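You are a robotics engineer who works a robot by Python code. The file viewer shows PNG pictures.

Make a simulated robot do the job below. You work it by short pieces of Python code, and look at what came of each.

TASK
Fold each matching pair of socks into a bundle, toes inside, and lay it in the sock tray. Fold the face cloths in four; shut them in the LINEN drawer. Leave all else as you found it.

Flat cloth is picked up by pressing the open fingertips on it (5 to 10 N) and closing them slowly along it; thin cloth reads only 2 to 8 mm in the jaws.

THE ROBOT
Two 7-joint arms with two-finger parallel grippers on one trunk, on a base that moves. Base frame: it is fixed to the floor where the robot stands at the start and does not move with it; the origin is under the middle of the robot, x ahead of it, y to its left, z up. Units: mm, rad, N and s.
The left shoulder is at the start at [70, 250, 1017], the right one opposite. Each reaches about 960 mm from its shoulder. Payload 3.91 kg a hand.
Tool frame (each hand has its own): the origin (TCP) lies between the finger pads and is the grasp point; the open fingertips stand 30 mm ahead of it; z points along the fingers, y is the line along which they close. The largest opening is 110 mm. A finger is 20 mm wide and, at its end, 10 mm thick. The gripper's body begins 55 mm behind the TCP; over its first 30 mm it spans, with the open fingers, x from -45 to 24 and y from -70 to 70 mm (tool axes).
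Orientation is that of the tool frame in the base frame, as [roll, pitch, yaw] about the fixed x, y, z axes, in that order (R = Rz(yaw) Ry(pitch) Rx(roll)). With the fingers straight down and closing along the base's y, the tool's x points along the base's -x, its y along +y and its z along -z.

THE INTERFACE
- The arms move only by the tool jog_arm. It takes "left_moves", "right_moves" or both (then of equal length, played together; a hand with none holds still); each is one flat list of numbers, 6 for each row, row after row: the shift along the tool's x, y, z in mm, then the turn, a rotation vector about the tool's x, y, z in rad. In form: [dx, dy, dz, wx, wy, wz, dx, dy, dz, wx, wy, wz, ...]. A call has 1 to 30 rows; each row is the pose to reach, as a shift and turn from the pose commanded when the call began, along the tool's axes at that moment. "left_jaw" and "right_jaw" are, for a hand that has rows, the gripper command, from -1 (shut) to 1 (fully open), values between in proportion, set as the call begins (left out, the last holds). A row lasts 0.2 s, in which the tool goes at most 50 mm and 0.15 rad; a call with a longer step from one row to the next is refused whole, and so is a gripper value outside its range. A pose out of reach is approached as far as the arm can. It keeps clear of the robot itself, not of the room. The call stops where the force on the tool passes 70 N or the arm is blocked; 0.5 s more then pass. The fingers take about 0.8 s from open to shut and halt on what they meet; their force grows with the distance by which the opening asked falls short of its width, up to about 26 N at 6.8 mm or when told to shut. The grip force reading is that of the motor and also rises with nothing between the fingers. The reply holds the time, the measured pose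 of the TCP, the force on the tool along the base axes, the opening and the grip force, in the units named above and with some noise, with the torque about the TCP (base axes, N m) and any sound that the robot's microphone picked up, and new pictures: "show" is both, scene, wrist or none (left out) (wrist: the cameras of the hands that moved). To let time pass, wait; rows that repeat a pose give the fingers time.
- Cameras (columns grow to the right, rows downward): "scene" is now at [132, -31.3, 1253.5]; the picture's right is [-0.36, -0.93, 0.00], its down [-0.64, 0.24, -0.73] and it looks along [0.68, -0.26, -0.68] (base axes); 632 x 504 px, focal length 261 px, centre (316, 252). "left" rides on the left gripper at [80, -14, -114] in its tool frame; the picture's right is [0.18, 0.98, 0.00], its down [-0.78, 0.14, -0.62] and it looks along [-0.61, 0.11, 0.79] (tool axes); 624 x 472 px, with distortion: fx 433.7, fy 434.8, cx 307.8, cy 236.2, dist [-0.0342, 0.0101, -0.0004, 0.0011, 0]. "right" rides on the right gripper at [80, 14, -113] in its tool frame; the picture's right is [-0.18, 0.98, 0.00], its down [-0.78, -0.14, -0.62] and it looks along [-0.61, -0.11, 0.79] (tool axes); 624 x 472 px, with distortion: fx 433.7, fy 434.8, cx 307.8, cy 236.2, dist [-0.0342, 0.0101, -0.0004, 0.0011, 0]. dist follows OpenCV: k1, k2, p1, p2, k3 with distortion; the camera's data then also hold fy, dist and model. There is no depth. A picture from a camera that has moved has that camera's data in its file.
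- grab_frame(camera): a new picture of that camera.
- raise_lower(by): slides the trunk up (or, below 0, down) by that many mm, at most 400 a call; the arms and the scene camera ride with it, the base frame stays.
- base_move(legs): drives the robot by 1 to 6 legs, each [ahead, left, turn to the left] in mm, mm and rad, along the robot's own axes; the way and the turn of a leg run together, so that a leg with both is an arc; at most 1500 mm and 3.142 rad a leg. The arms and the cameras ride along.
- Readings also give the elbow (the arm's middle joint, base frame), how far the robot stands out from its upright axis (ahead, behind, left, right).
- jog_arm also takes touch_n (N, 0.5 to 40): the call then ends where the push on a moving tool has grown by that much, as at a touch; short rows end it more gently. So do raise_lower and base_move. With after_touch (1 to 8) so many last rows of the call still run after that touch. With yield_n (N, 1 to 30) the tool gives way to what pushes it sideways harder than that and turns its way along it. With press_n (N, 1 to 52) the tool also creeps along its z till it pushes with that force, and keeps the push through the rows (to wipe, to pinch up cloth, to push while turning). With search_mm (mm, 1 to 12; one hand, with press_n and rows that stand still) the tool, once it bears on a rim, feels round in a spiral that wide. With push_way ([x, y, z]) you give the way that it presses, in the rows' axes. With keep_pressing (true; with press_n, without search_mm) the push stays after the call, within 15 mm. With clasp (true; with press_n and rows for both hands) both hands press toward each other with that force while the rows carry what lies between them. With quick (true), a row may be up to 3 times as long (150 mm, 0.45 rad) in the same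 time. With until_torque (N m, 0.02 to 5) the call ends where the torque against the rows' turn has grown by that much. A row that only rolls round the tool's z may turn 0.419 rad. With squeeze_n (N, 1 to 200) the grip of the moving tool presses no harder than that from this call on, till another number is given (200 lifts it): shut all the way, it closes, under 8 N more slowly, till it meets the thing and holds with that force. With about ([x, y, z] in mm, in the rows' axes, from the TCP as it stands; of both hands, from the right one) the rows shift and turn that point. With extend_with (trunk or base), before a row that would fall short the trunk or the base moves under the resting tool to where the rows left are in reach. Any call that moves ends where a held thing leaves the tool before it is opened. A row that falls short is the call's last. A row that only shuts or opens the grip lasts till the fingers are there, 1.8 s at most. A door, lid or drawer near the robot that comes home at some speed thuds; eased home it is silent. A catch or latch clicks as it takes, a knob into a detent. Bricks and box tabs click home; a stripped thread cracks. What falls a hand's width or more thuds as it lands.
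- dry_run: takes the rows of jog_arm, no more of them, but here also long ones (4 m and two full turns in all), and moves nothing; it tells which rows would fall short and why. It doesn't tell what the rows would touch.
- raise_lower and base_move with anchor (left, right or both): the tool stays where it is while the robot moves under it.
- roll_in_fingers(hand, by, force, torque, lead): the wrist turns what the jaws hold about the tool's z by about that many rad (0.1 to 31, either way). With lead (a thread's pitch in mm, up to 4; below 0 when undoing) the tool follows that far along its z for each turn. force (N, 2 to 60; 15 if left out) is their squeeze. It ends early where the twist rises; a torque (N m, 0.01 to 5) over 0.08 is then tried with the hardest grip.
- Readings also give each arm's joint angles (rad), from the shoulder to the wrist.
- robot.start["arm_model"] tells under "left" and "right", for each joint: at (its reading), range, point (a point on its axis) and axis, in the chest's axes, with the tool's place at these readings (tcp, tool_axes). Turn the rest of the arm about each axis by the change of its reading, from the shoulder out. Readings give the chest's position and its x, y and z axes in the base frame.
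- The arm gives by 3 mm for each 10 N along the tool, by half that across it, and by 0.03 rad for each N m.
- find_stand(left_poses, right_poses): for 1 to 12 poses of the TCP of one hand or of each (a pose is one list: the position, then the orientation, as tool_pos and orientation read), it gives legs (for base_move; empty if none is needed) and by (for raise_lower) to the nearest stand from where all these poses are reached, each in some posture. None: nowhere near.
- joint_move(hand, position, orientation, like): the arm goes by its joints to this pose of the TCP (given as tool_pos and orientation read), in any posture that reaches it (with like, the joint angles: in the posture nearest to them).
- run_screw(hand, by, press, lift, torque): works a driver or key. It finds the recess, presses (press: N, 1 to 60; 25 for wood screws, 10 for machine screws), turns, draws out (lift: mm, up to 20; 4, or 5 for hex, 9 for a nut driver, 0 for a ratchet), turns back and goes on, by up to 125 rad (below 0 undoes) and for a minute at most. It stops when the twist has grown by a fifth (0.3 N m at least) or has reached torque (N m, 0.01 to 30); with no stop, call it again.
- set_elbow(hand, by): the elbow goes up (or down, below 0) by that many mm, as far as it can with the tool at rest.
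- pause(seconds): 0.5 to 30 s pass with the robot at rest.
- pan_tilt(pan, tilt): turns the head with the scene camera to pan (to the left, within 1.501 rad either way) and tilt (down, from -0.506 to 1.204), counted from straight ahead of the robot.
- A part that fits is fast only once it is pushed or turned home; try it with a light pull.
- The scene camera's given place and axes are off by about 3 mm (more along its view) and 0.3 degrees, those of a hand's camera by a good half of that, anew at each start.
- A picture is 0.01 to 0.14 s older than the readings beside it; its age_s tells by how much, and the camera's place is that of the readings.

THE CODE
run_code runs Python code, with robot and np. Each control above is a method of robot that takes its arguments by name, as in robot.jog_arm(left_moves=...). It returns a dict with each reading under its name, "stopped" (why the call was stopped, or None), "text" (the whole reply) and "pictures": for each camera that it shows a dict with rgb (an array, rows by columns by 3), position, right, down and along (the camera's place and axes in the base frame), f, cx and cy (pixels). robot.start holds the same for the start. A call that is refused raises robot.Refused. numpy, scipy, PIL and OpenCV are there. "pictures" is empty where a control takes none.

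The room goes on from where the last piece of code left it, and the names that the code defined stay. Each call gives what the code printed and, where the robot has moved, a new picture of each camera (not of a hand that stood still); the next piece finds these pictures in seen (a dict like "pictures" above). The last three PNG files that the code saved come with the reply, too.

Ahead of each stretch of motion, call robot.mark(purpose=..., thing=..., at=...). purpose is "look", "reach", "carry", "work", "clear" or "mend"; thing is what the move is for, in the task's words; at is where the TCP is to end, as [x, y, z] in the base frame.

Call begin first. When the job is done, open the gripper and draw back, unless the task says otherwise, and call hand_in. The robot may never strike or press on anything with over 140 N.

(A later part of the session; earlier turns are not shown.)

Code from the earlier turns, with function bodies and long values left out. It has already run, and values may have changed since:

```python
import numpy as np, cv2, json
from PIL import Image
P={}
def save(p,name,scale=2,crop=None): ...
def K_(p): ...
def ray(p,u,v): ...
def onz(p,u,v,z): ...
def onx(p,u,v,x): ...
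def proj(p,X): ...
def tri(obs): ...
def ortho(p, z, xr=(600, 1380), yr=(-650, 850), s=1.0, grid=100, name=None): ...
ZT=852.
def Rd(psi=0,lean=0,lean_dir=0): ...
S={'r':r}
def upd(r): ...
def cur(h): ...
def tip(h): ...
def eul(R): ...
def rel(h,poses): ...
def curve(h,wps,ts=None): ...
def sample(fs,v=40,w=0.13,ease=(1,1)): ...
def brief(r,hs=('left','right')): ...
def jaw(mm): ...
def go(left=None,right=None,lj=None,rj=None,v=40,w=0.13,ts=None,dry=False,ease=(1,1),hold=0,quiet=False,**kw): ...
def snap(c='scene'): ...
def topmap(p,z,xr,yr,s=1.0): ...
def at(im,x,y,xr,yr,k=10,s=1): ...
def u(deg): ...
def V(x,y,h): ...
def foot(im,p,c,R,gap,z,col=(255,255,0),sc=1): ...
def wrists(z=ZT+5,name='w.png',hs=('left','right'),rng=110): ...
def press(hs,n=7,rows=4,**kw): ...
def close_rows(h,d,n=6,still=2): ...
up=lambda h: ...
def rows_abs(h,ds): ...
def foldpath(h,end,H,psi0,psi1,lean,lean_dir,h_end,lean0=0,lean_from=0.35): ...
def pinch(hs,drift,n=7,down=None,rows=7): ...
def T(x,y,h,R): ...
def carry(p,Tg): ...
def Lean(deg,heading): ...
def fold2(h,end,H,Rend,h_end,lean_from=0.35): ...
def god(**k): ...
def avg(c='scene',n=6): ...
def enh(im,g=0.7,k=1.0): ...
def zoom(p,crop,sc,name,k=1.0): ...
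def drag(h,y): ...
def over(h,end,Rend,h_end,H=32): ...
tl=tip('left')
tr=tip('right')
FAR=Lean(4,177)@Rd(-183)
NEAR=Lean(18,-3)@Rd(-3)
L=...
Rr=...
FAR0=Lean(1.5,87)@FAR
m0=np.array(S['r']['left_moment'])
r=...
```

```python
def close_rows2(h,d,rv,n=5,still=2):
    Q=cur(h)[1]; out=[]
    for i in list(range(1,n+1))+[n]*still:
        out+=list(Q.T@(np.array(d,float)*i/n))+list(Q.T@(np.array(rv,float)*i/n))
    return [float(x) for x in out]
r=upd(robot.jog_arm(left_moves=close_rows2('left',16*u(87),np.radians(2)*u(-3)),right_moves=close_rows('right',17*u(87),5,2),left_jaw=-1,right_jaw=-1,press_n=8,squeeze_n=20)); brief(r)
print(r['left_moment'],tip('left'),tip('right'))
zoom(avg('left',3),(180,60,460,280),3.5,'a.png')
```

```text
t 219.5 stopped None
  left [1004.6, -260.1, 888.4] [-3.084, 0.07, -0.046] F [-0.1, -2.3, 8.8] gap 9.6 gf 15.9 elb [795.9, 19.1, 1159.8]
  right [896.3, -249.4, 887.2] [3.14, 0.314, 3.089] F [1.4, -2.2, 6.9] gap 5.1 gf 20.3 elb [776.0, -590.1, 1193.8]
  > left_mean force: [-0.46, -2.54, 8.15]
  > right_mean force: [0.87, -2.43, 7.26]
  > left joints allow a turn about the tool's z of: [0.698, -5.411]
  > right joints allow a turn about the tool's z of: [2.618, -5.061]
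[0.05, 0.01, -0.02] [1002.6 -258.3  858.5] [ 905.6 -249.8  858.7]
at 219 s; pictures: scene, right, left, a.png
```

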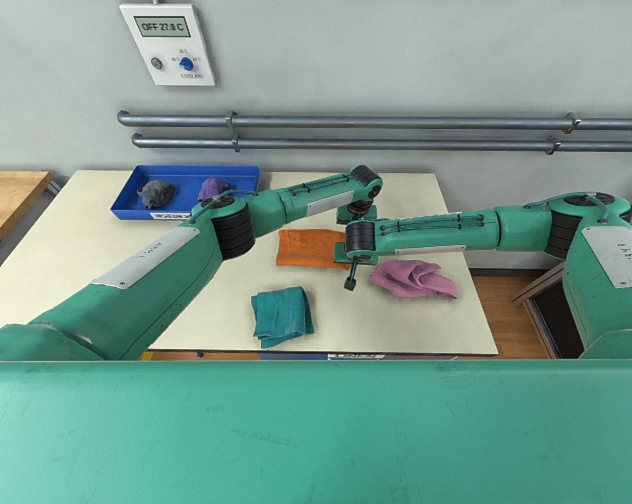

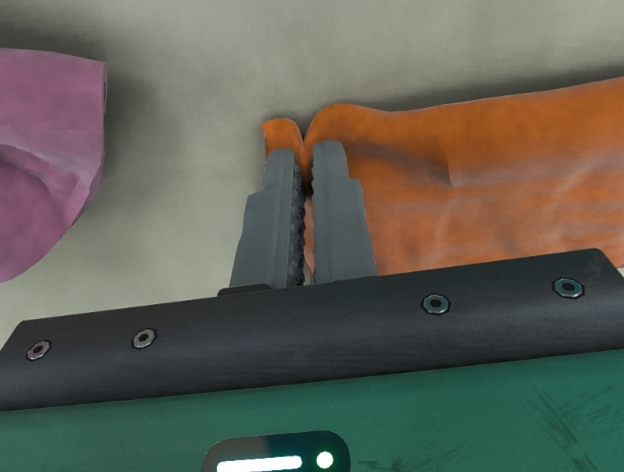

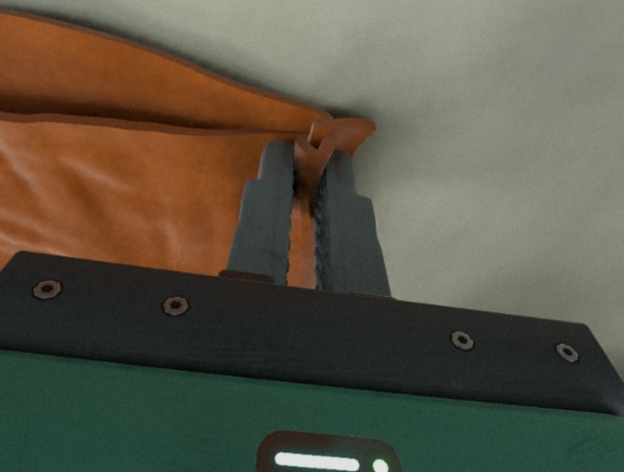

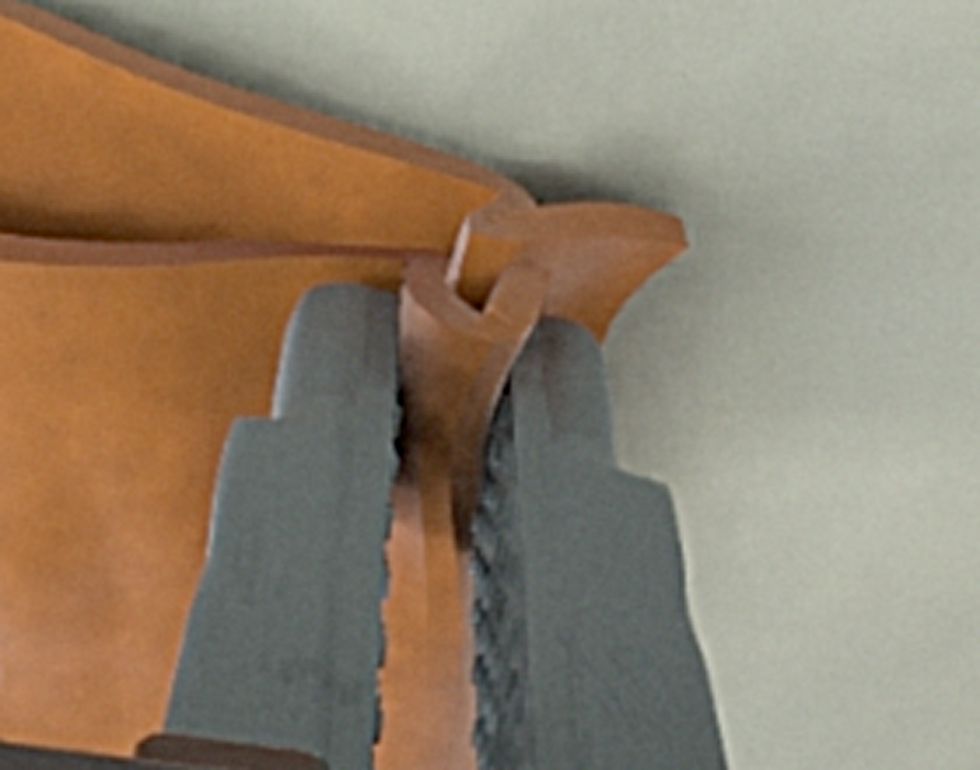

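```python
p=avg(n=3); ortho(p,858,xr=(740,1140),yr=(-380,70),s=1.5,grid=50,name='b.png')
for ln in (40,35):
    fL=fold2('left',(1016,-72),72,Lean(ln,-93)@FAR,26); fR=fold2('right',(921,-68),72,Lean(ln,-93)@NEAR,30)
    d=go(left=fL,right=fR,v=20,dry=True)
    if 'every row' in d['text']: break
robot.mark(purpose="work",thing="orange face cloth: second fold",at=list(fL(1)[0]))
r=god(left=fL,right=fR,v=20,lj=0,rj=0,squeeze_n=200)
P['s26']=avg(n=3); ortho(P['s26'],860,xr=(740,1140),yr=(-380,70),s=2,grid=50,name='a.png')
```

```text
17 rows; dry: every row is in reach
17 rows; dry: every row is in reach
t 224.0 stopped None
  left [1019.9, -50.6, 897.2] [2.445, 0.052, -0.098] F [-0.5, 0.1, 0.6] gap 7.4 gf 21.2 elb [725.0, 264.9, 1097.1]
  right [912.0, -49.2, 900.6] [-2.419, 0.237, -2.985] F [0.5, 0.3, 0.7] gap 4.2 gf 18.0 elb [798.9, -265.0, 1193.9]
  > left joints allow a turn about the tool's z of: [0.175, -5.76]
  > right joints allow a turn about the tool's z of: [1.745, -4.363]
at 224 s; pictures: scene, right, left, b.png, a.png
```

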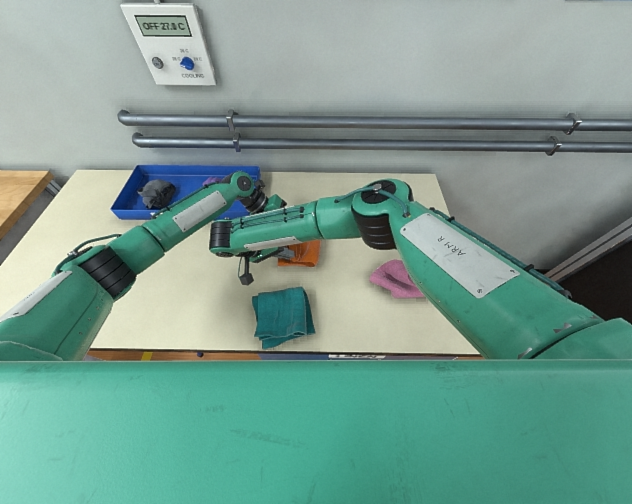

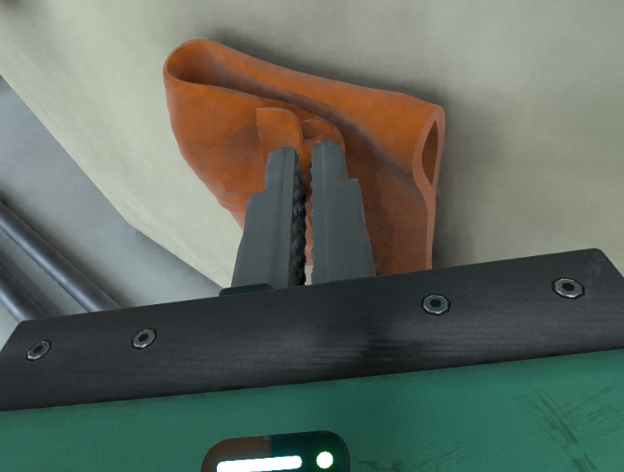

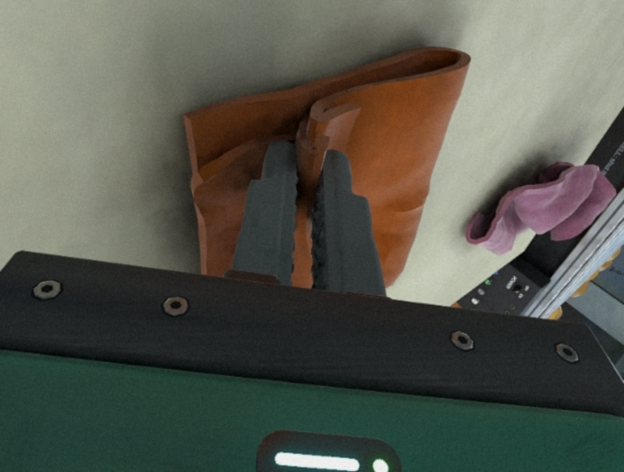

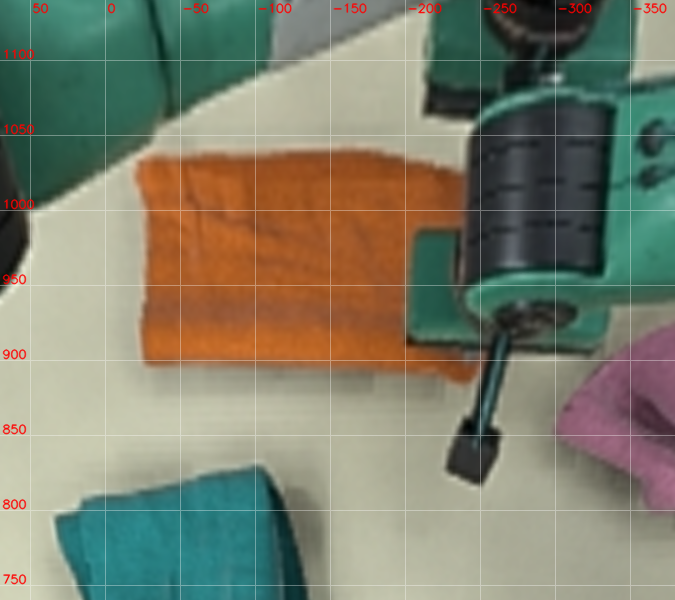

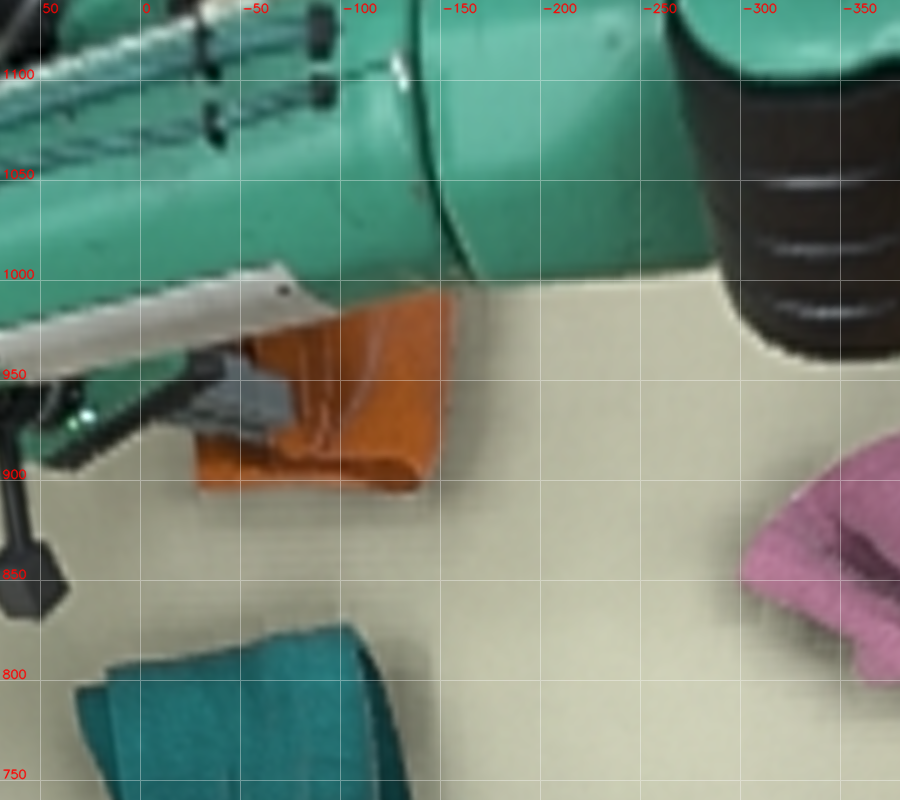

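```python
robot.mark(purpose="clear",thing="orange face cloth after the second fold",at=list(V(980,60,130)))
tl=tip('left');tr=tip('right')
L=[T(tl[0],tl[1]+8,33,Lean(40,-93)@FAR),T(tl[0],tl[1]+36,46,Lean(36,-93)@FAR),T(tl[0]-5,tl[1]+55,95,Lean(22,-93)@Rd(-165)),(V(900,90,140),Rd(-90))]
Rr=[T(tr[0],tr[1]+8,37,Lean(40,-93)@NEAR),T(tr[0],tr[1]+36,50,Lean(36,-93)@NEAR),T(tr[0]-25,tr[1]+20,110,Lean(18,-93)@Lean(10,0)@Rd(0)),(V(800,-440,150),Rd(0))]
r=god(left=L,right=Rr,ts=[0.06,0.16,0.33,1],v=42,w=0.14,lj=30,rj=30)
P['s27']=avg(); ortho(P['s27'],865,xr=(740,1140),yr=(-600,70),s=1.8,grid=50,name='a.png')
P['r27']=avg('right'); zoom(P['r27'],(60,0,624,290),2.2,'b.png')
```

```text
18 rows; dry: every row is in reach
t 228.7 stopped None
  left [900.1, 90.0, 1022.3] [3.141, 0.002, 1.566] F [0.3, -0.3, -0.3] gap 30.4 gf 0.1 elb [677.9, 388.9, 1190.0]
  right [799.8, -440.0, 1032.0] [-3.138, 0.002, 3.138] F [-0.2, -0.2, -0.3] gap 30.4 gf 0.1 elb [619.0, -760.9, 1274.1]
  > left joints allow a turn about the tool's z of: [2.443, -3.665]
  > right joints allow a turn about the tool's z of: [1.92, -4.014]
at 229 s; pictures: scene, right, left, a.png, b.png
```

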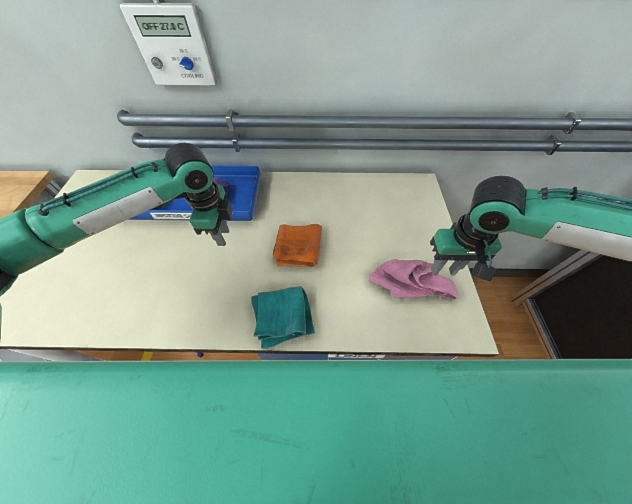

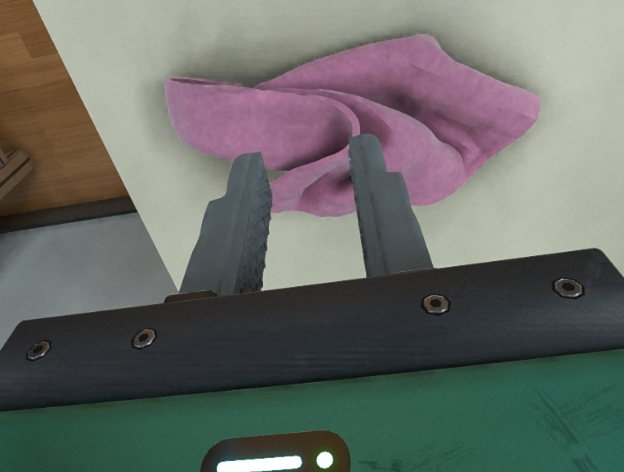

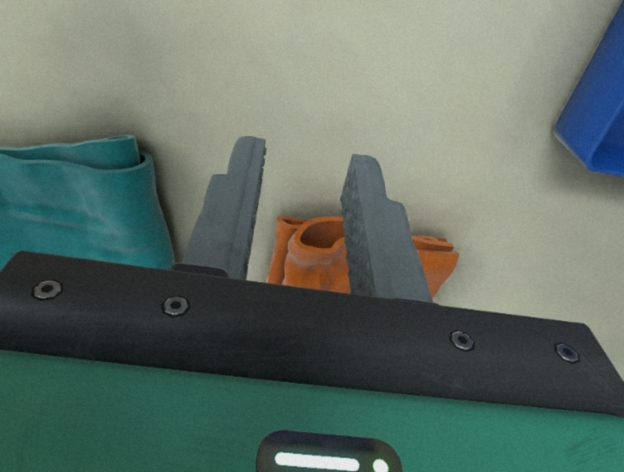

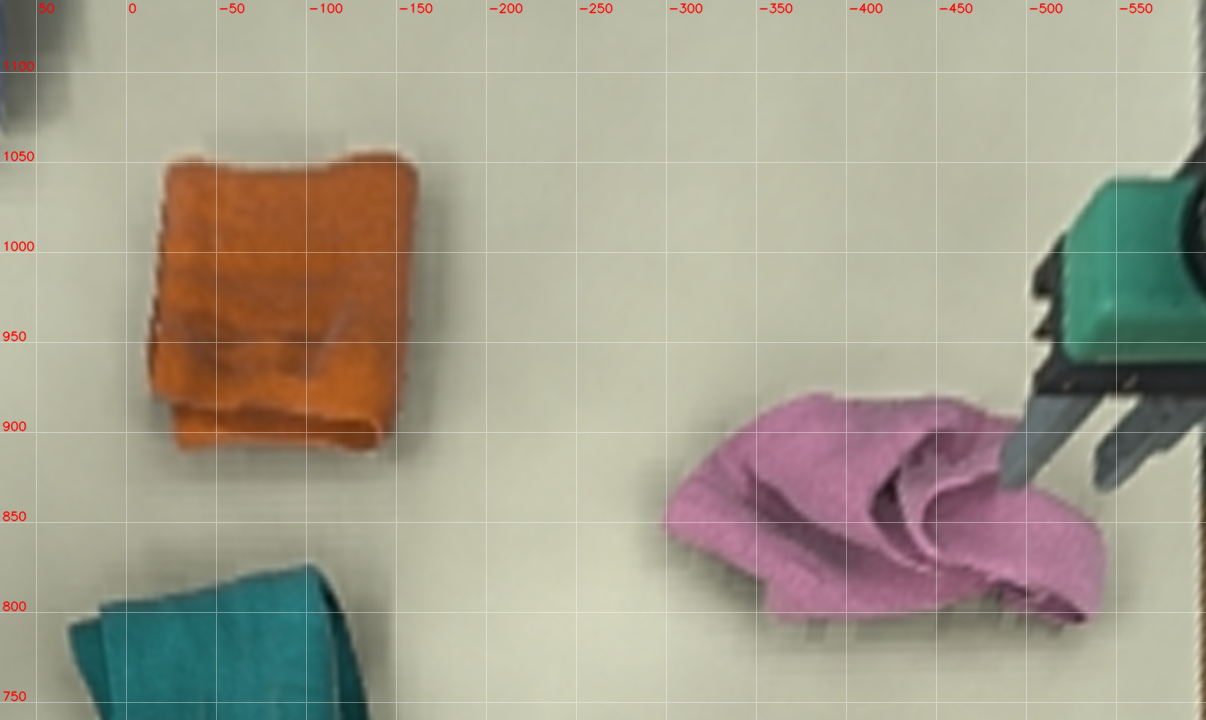

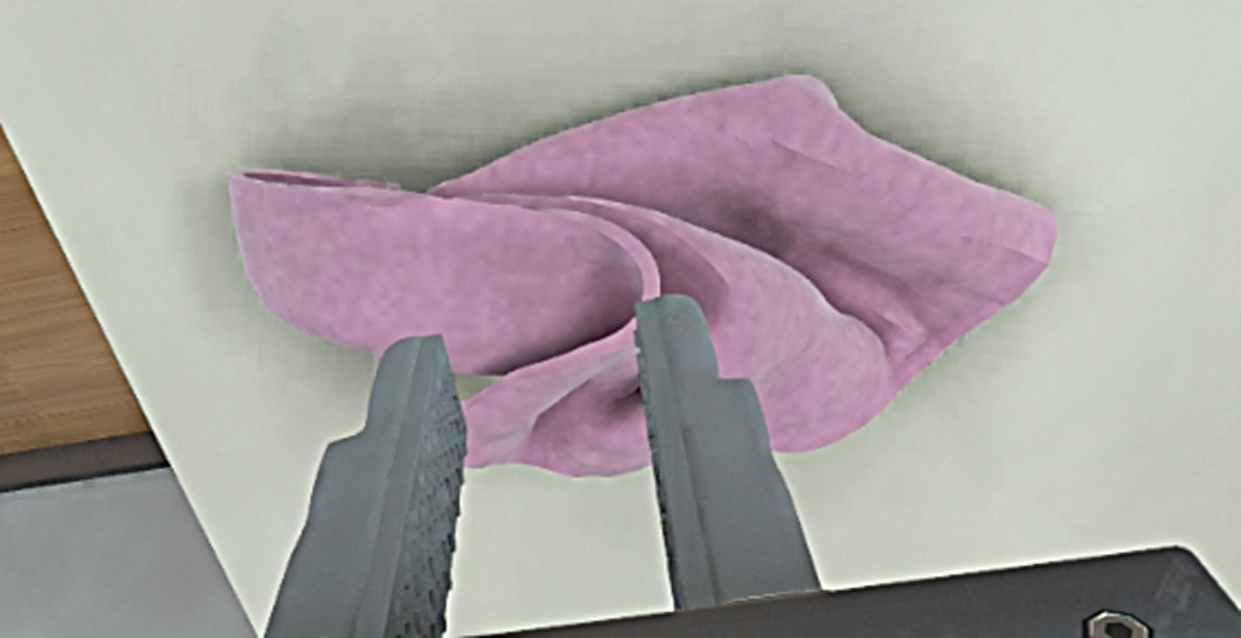

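```python
def tile(p,X,half,size=600):
    c=proj(p,X)[0]; d=np.linalg.norm(np.array(X)-p['position']); r=half*p['f']/d*1.15
    M=np.array([[size/(2*r),0,size/2-c[0]*size/(2*r)],[0,size/(2*r),size*0.35-c[1]*size/(2*r)]])
    im=enh(cv2.warpAffine(p['rgb'],M,(size,int(size*0.7)),flags=cv2.INTER_CUBIC),g=0.9)
    return im,M
X=[860,-425,880]; ims=[];Ms={}
for k in ('s0','s2','s12','s3'):
    im,M=tile(P[k],X,165); ims.append(im); Ms[k]=M
Image.fromarray(np.vstack([np.hstack(ims[:2]),np.hstack(ims[2:])])).save('a.png')
zoom(P['pk'],(150,0,550,220),3.2,'b.png')
print('tail',tri([(P['pk'],265,178),(P['s0'],365.6,149),(P['s2'],604,355)]))
print('right end',tri([(P['pk'],179,61),(P['r27'],165,80),(P['s12'],457,298.5)]))
```

```text
tail (array([ 861. , -482.6,  924.4]), [0.9, 1.1, 1.9])
right end (array([ 790.3, -528.7,  876.3]), [1.4, 1.1, 2.5])
at 229 s; pictures: a.png, b.png
```

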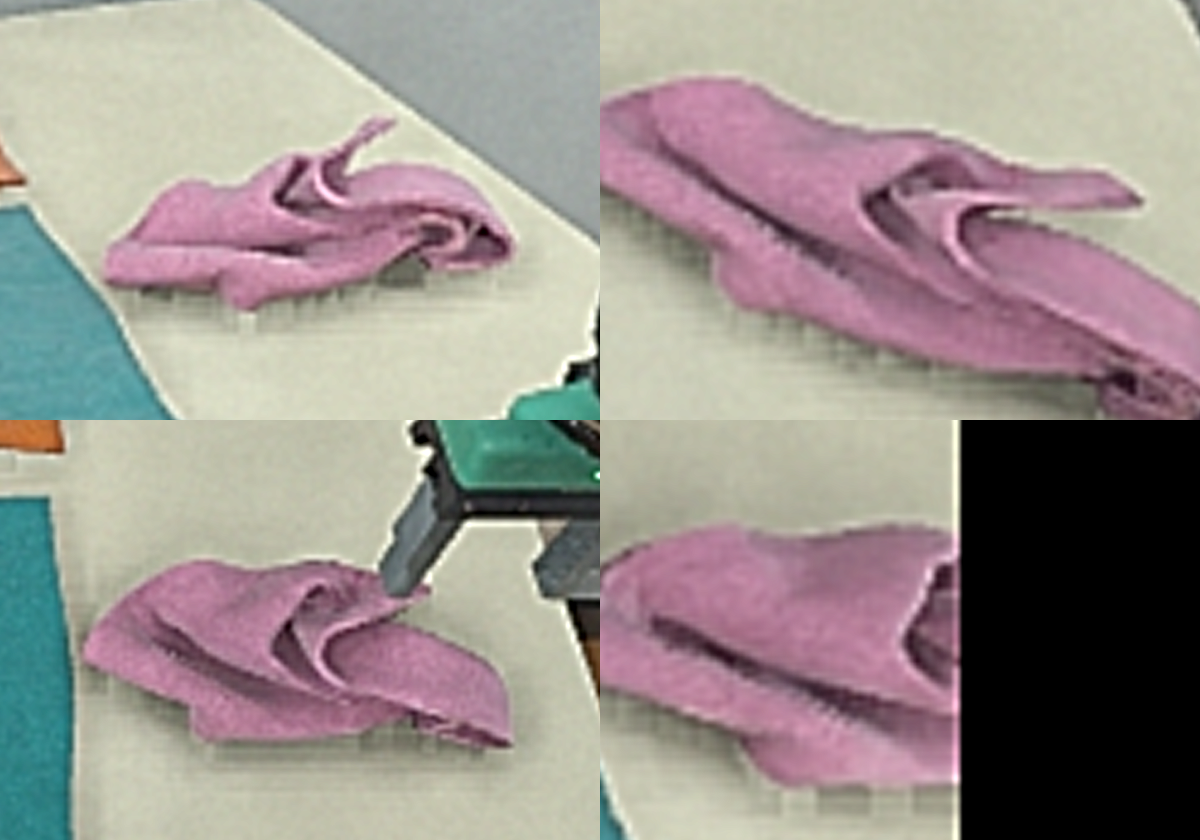

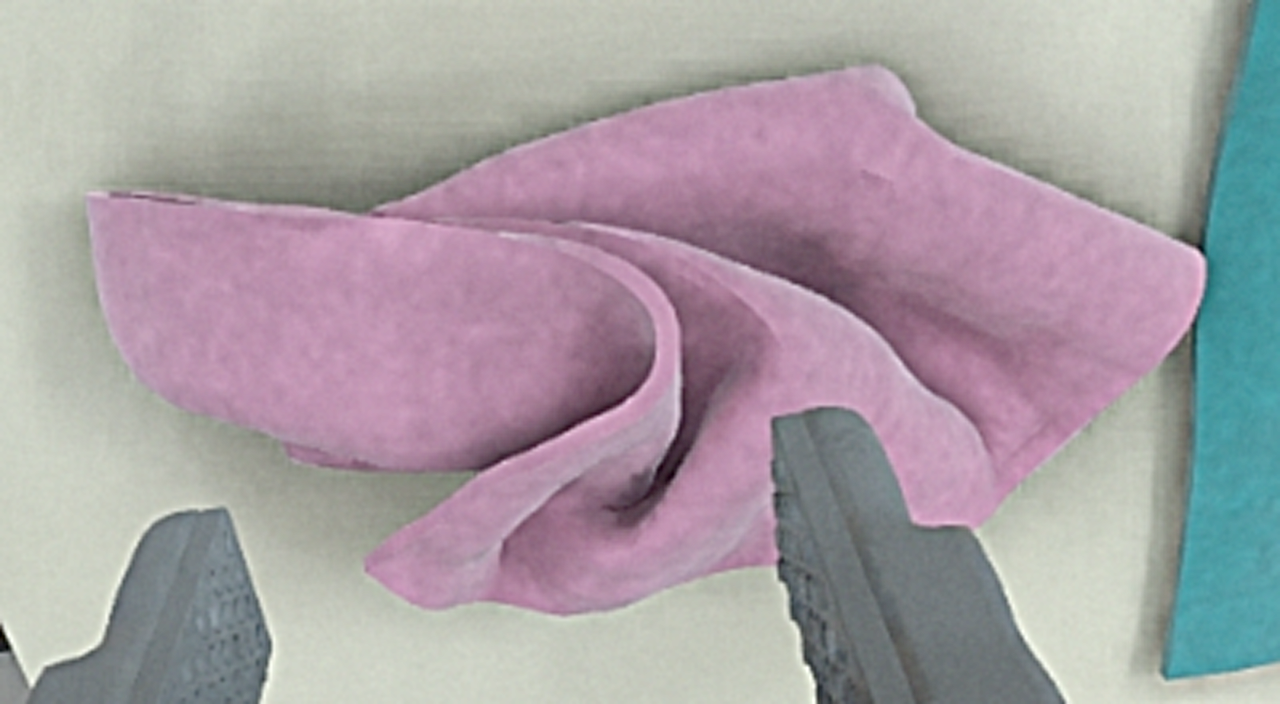

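```python
robot.mark(purpose="reach",thing="pink face cloth (raised corner)",at=[864,-472,933])
r=god(right=[(V(835,-470,135),Rd(50)),(V(863,-485,110),Rd(100))],v=35,w=0.14,rj=46)
P['r28']=avg('right',4); zoom(P['r28'],(60,0,624,290),2.2,'a.png')
print(P['r28']['position'],proj(P['r28'],[861,-482.6,924.4]))
```

```text
15 rows; dry: every row is in reach
t 232.0 stopped None
  right [863.0, -484.7, 991.1] [3.138, 0.002, -1.396] F [-0.1, -0.5, 0.0] gap 46.4 gf 0.1 elb [627.1, -756.9, 1274.8]
  > right joints allow a turn about the tool's z of: [3.84, -2.094]
[ 863.4 -564.6 1104.4] [[312.7 131.8]]
at 232 s; pictures: scene, right, a.png
```

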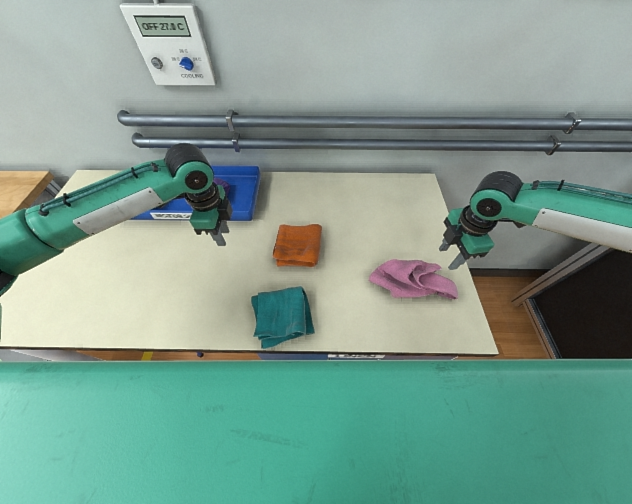

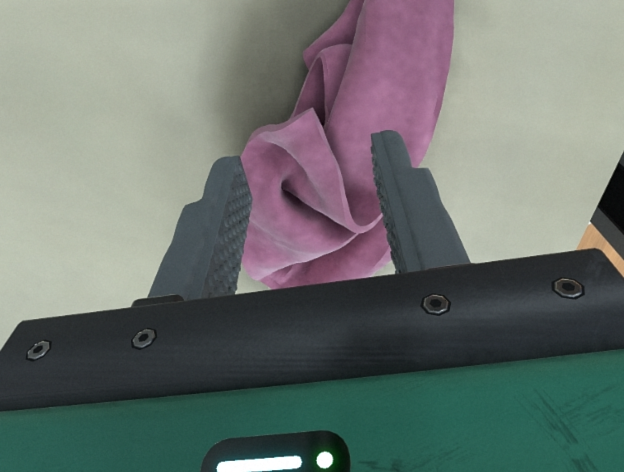

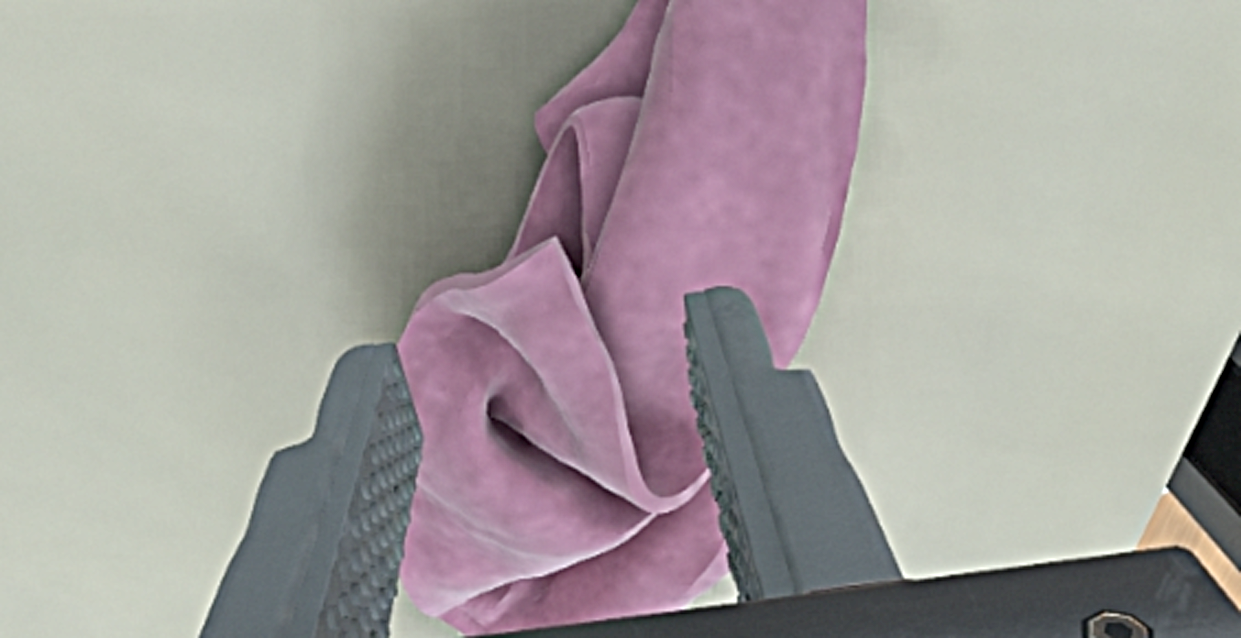

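```python
P['s28']=avg()
print('tail',tri([(P['pk'],264,177.5),(P['r28'],312.5,108)]),tri([(P['pk'],264,177.5),(P['r28'],312.5,108),(P['s0'],365.6,149),(P['s2'],604,355)]))
print('crease',tri([(P['pk'],345,160),(P['r28'],282.5,187)]))
print('back corner',tri([(P['pk'],239.5,141),(P['r28'],303,52)]))
def curvematch(pa,A,pb,B):
    B=np.array(B,float); t=np.linspace(0,len(B)-1,300); Bi=np.stack([np.interp(t,range(len(B)),B[:,i]) for i in (0,1)],1)
    for a in A:
        res=[tri([(pa,*a),(pb,*b)]) for b in Bi]; i=int(np.argmin([sum(x[1]) for x in res])); print('  ',a,res[i])
print('edge 1'); curvematch(P['pk'],[(280,163),(300,148),(325,138),(345,126),(357,108)],P['r28'],[(312.5,108),(325,133),(337,165),(345,200),(351,222),(360,230),(372,224),(382,216)])
print('edge 2'); curvematch(P['pk'],[(275,186),(287,190),(303,187)],P['r28'],[(312.5,108),(295,118),(275,128),(258,134),(246,146)])
zoom(P['s28'],(360,245,470,310),10,'a.png')
```

```text
tail (array([ 863.5, -486.8,  914.3]), [3.7, 3.7]) (array([ 863.6, -486.5,  920.4]), [3.2, 5.7, 3.2, 1.4])
crease (array([ 878.9, -428.6,  883.8]), [0.8, 0.8])
back corner (array([ 862.4, -503.6,  865.6]), [4.0, 4.0])
edge 1
   (280, 163) (array([ 850.3, -469.1,  928.5]), [0.0, 0.0])
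   (300, 148) (array([ 847.5, -455.8,  917.9]), [0.0, 0.0])
   (325, 138) (array([ 843.3, -438.9,  918.1]), [0.0, 0.0])
   (345, 126) (array([ 840. , -425.3,  912.5]), [0.0, 0.0])
   (357, 108) (array([ 839.2, -415.4,  888.9]), [0.0, 0.0])
edge 2
   (275, 186) (array([ 876.8, -479.3,  910.5]), [0.0, 0.0])
   (287, 190) (array([ 885.8, -472.8,  903.4]), [0.0, 0.0])
   (303, 187) (array([ 893.2, -462.4,  890.3]), [0.0, 0.0])
at 232 s; pictures: a.png
```

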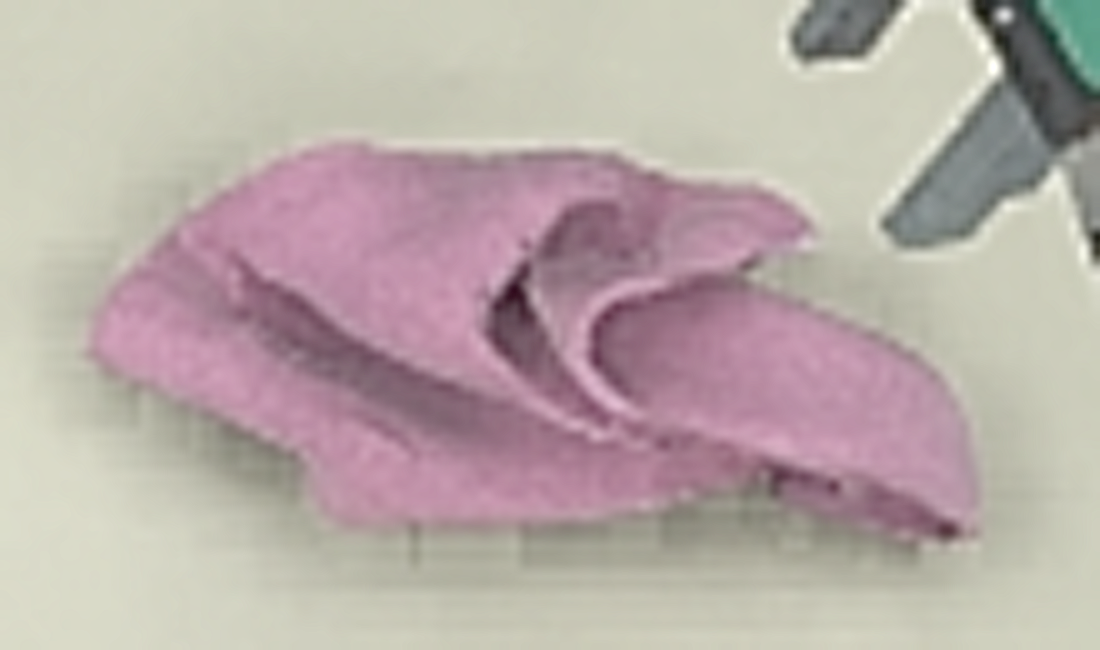

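```python
r=go(right=[(V(867,-476,75),Rd(105)),(V(867,-475,50),Rd(108))],v=18,rj=52)
save(snap('right'),'a.png',1)
r=upd(robot.jog_arm(right_moves=[0.]*6*5,right_jaw=-1,squeeze_n=200)); brief(r,('right',))
```

```text
t 233.8 stopped None
  right [867.0, -474.9, 932.4] [3.14, 0.003, -1.257] F [0.3, -0.4, 0.0] gap 52.2 gf 0.2 elb [643.1, -744.9, 1250.8]
  > right joints allow a turn about the tool's z of: [4.014, -2.094]
t 235.3 stopped None
  right [866.9, -474.8, 932.6] [-3.138, 0.001, -1.256] F [0.1, -0.3, 0.0] gap 2.6 gf 26.3 elb [642.0, -745.0, 1251.9]
  > left_mean force: [0.33, -0.11, -0.14]
  > right_mean force: [-0.04, -0.35, 0.04]
  > right joints allow a turn about the tool's z of: [4.014, -2.094]
at 235 s; pictures: scene, right, a.png
```

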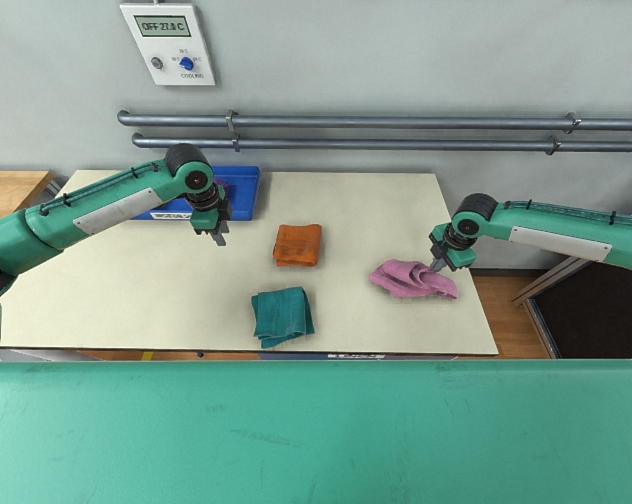

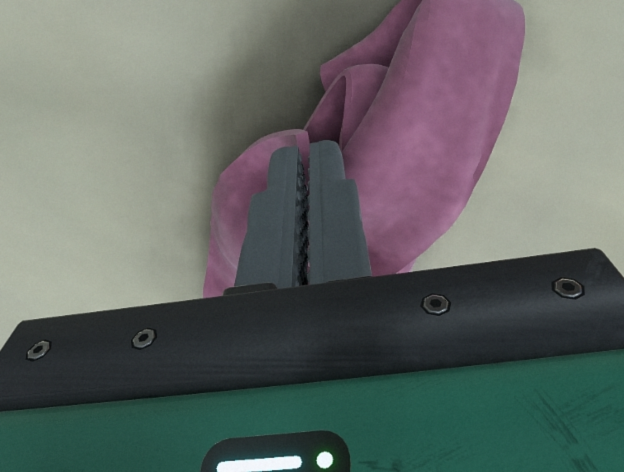

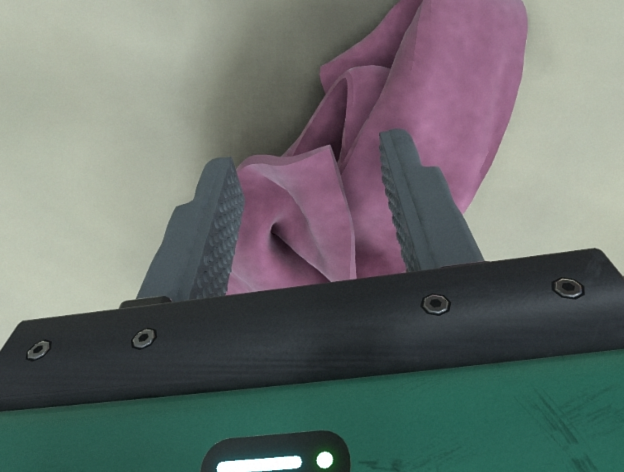

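```python
robot.mark(purpose="work",thing="pink face cloth: lift by its corner to shake it out",at=[890,-370,1320])
RH=Lean(18,20)@Rd(100)
r=god(right=[T(866,-455,150,Rd(108)),T(878,-410,300,Lean(8,20)@Rd(104)),T(900,-375,440,RH)],
      left=[T(890,60,150,Lean(12,-80)@Rd(-88)),T(870,-30,165,Lean(40,-80)@Rd(-84)),T(860,-130,175,Lean(68,-80)@Rd(-80))],v=28,w=0.13,lj=60)
r=upd(robot.pause(seconds=1.0))
P['s29']=avg(); P['l29']=avg('left',3); P['r29']=avg('right',3)
zoom(P['s29'],(330,130,530,330),5,'a.png')
```

```text
17 rows; dry: every row is in reach
t 239.8 stopped None
  left [855.5, -103.5, 1038.1] [-3.133, 1.18, 1.759] F [-0.4, 0.4, 0.2] gap 60.2 gf 0.1 elb [602.8, 368.0, 1073.9]
  right [891.2, -378.7, 1320.8] [-2.84, 0.056, -1.384] F [-0.1, -0.2, -0.7] gap 2.6 gf 25.8 elb [683.9, -717.0, 1384.0]
  > left joints allow a turn about the tool's z of: [2.269, -3.665]
  > right joints allow a turn about the tool's z of: [3.665, -2.269]
at 242 s; pictures: scene, right, left, a.png
```

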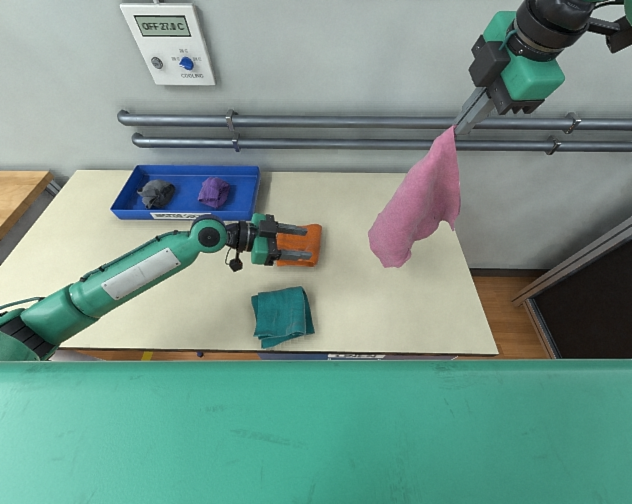

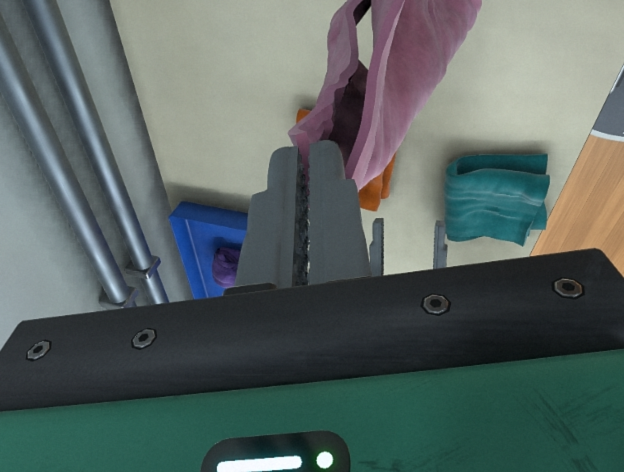

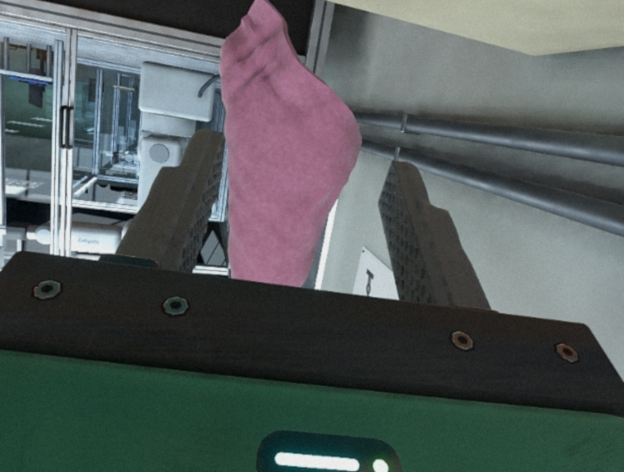

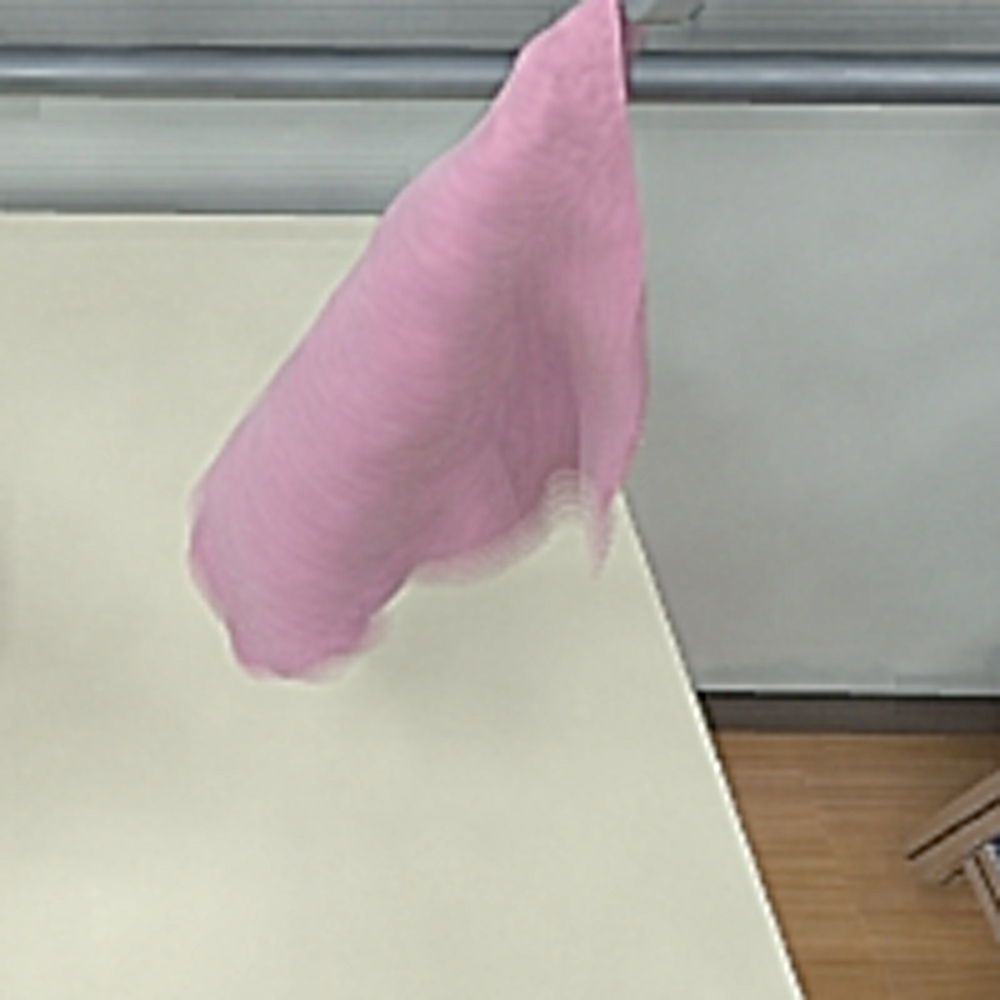

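```python
r=upd(robot.pause(seconds=2.5))
P['s29']=snap(); P['l29']=snap('left'); P['r29']=snap('right')
zoom(P['s29'],(340,110,510,290),5.5,'a.png'); zoom(P['l29'],(180,0,420,300),3,'b.png'); zoom(P['r29'],(260,0,520,220),4,'c.png')
p2=snap(); print(np.abs(p2['rgb'].astype(int)-P['s29']['rgb'])[120:280,360:470].max(2).__gt__(40).sum())
print(P['l29']['position'],P['r29']['position'],tip('right'))
```

```text
203
[ 817.3   27.9 1007.2] [ 860.7 -470.2 1420.2] [ 899.6 -375.5 1292.2]
at 248 s; pictures: scene, a.png, b.png, c.png
```

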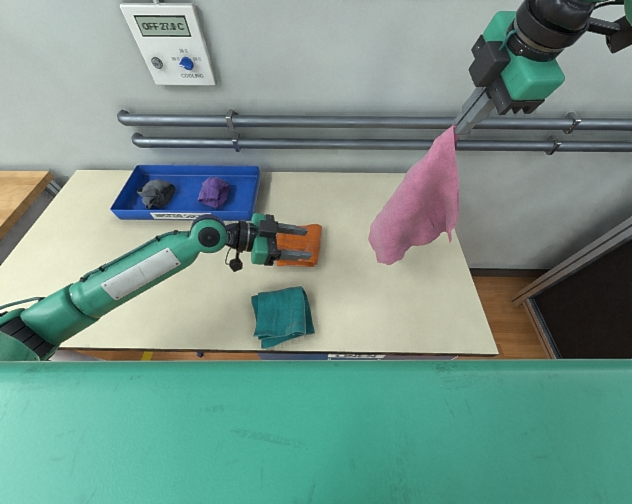

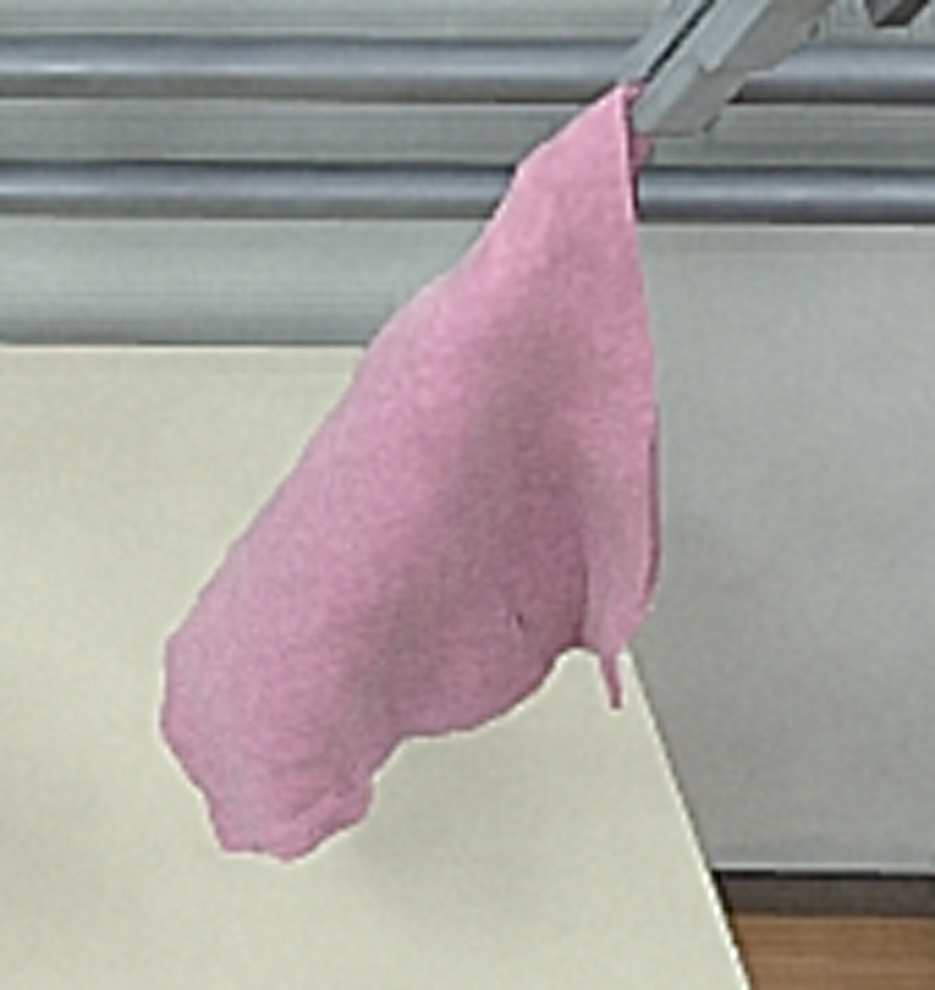

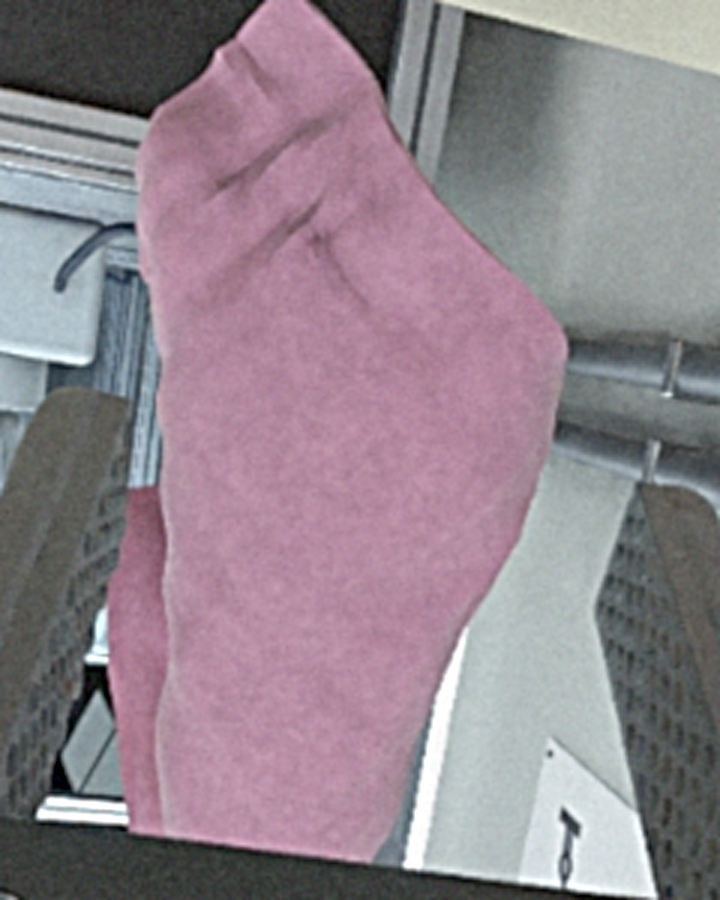

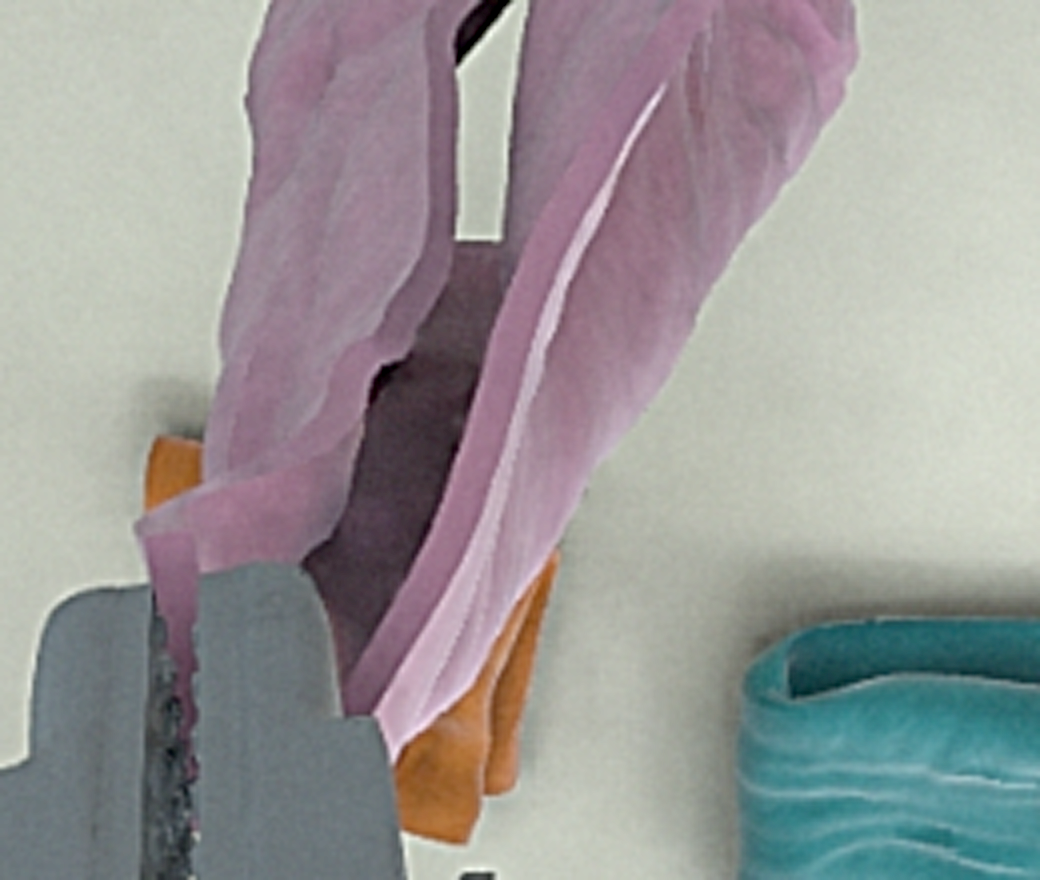

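```python
robot.mark(purpose="reach",thing="pink face cloth (second corner)",at=[760,-200,1000])
LH=Lean(62,-40)@Rd(-40)
r=god(right=[T(902,-370,430,Lean(15,15)@Rd(40)),T(905,-365,410,Lean(12,10)@Rd(-25)),T(905,-365,368,Lean(10,10)@Rd(-30))],
      left=[T(810,-145,170,Lean(66,-62)@Rd(-62)),T(765,-185,155,Lean(63,-45)@Rd(-45)),T(755,-200,148,LH)],ts=[0.35,0.72,1],v=12,w=0.11)
r=upd(robot.pause(seconds=1.0))
P['s30']=snap(); P['l30']=snap('left'); P['r30']=snap('right')
zoom(P['s30'],(330,140,500,320),5.5,'a.png'); zoom(P['l30'],(120,0,500,300),2.6,'b.png')
```

```text
26 rows; dry: every row is in reach
t 254.7 stopped None
  left [735.1, -182.0, 1012.7] [3.138, 1.086, 2.437] F [-0.1, -0.1, 0.0] gap 60.2 gf 0.1 elb [413.0, 192.8, 929.1]
  right [900.5, -365.0, 1248.8] [3.023, 0.143, 2.607] F [0.0, -0.1, -0.6] gap 2.6 gf 25.7 elb [705.0, -699.9, 1379.9]
  > left joints allow a turn about the tool's z of: [5.411, -1.222]
  > right joints allow a turn about the tool's z of: [1.222, -4.538]
at 256 s; pictures: scene, right, left, a.png, b.png
```

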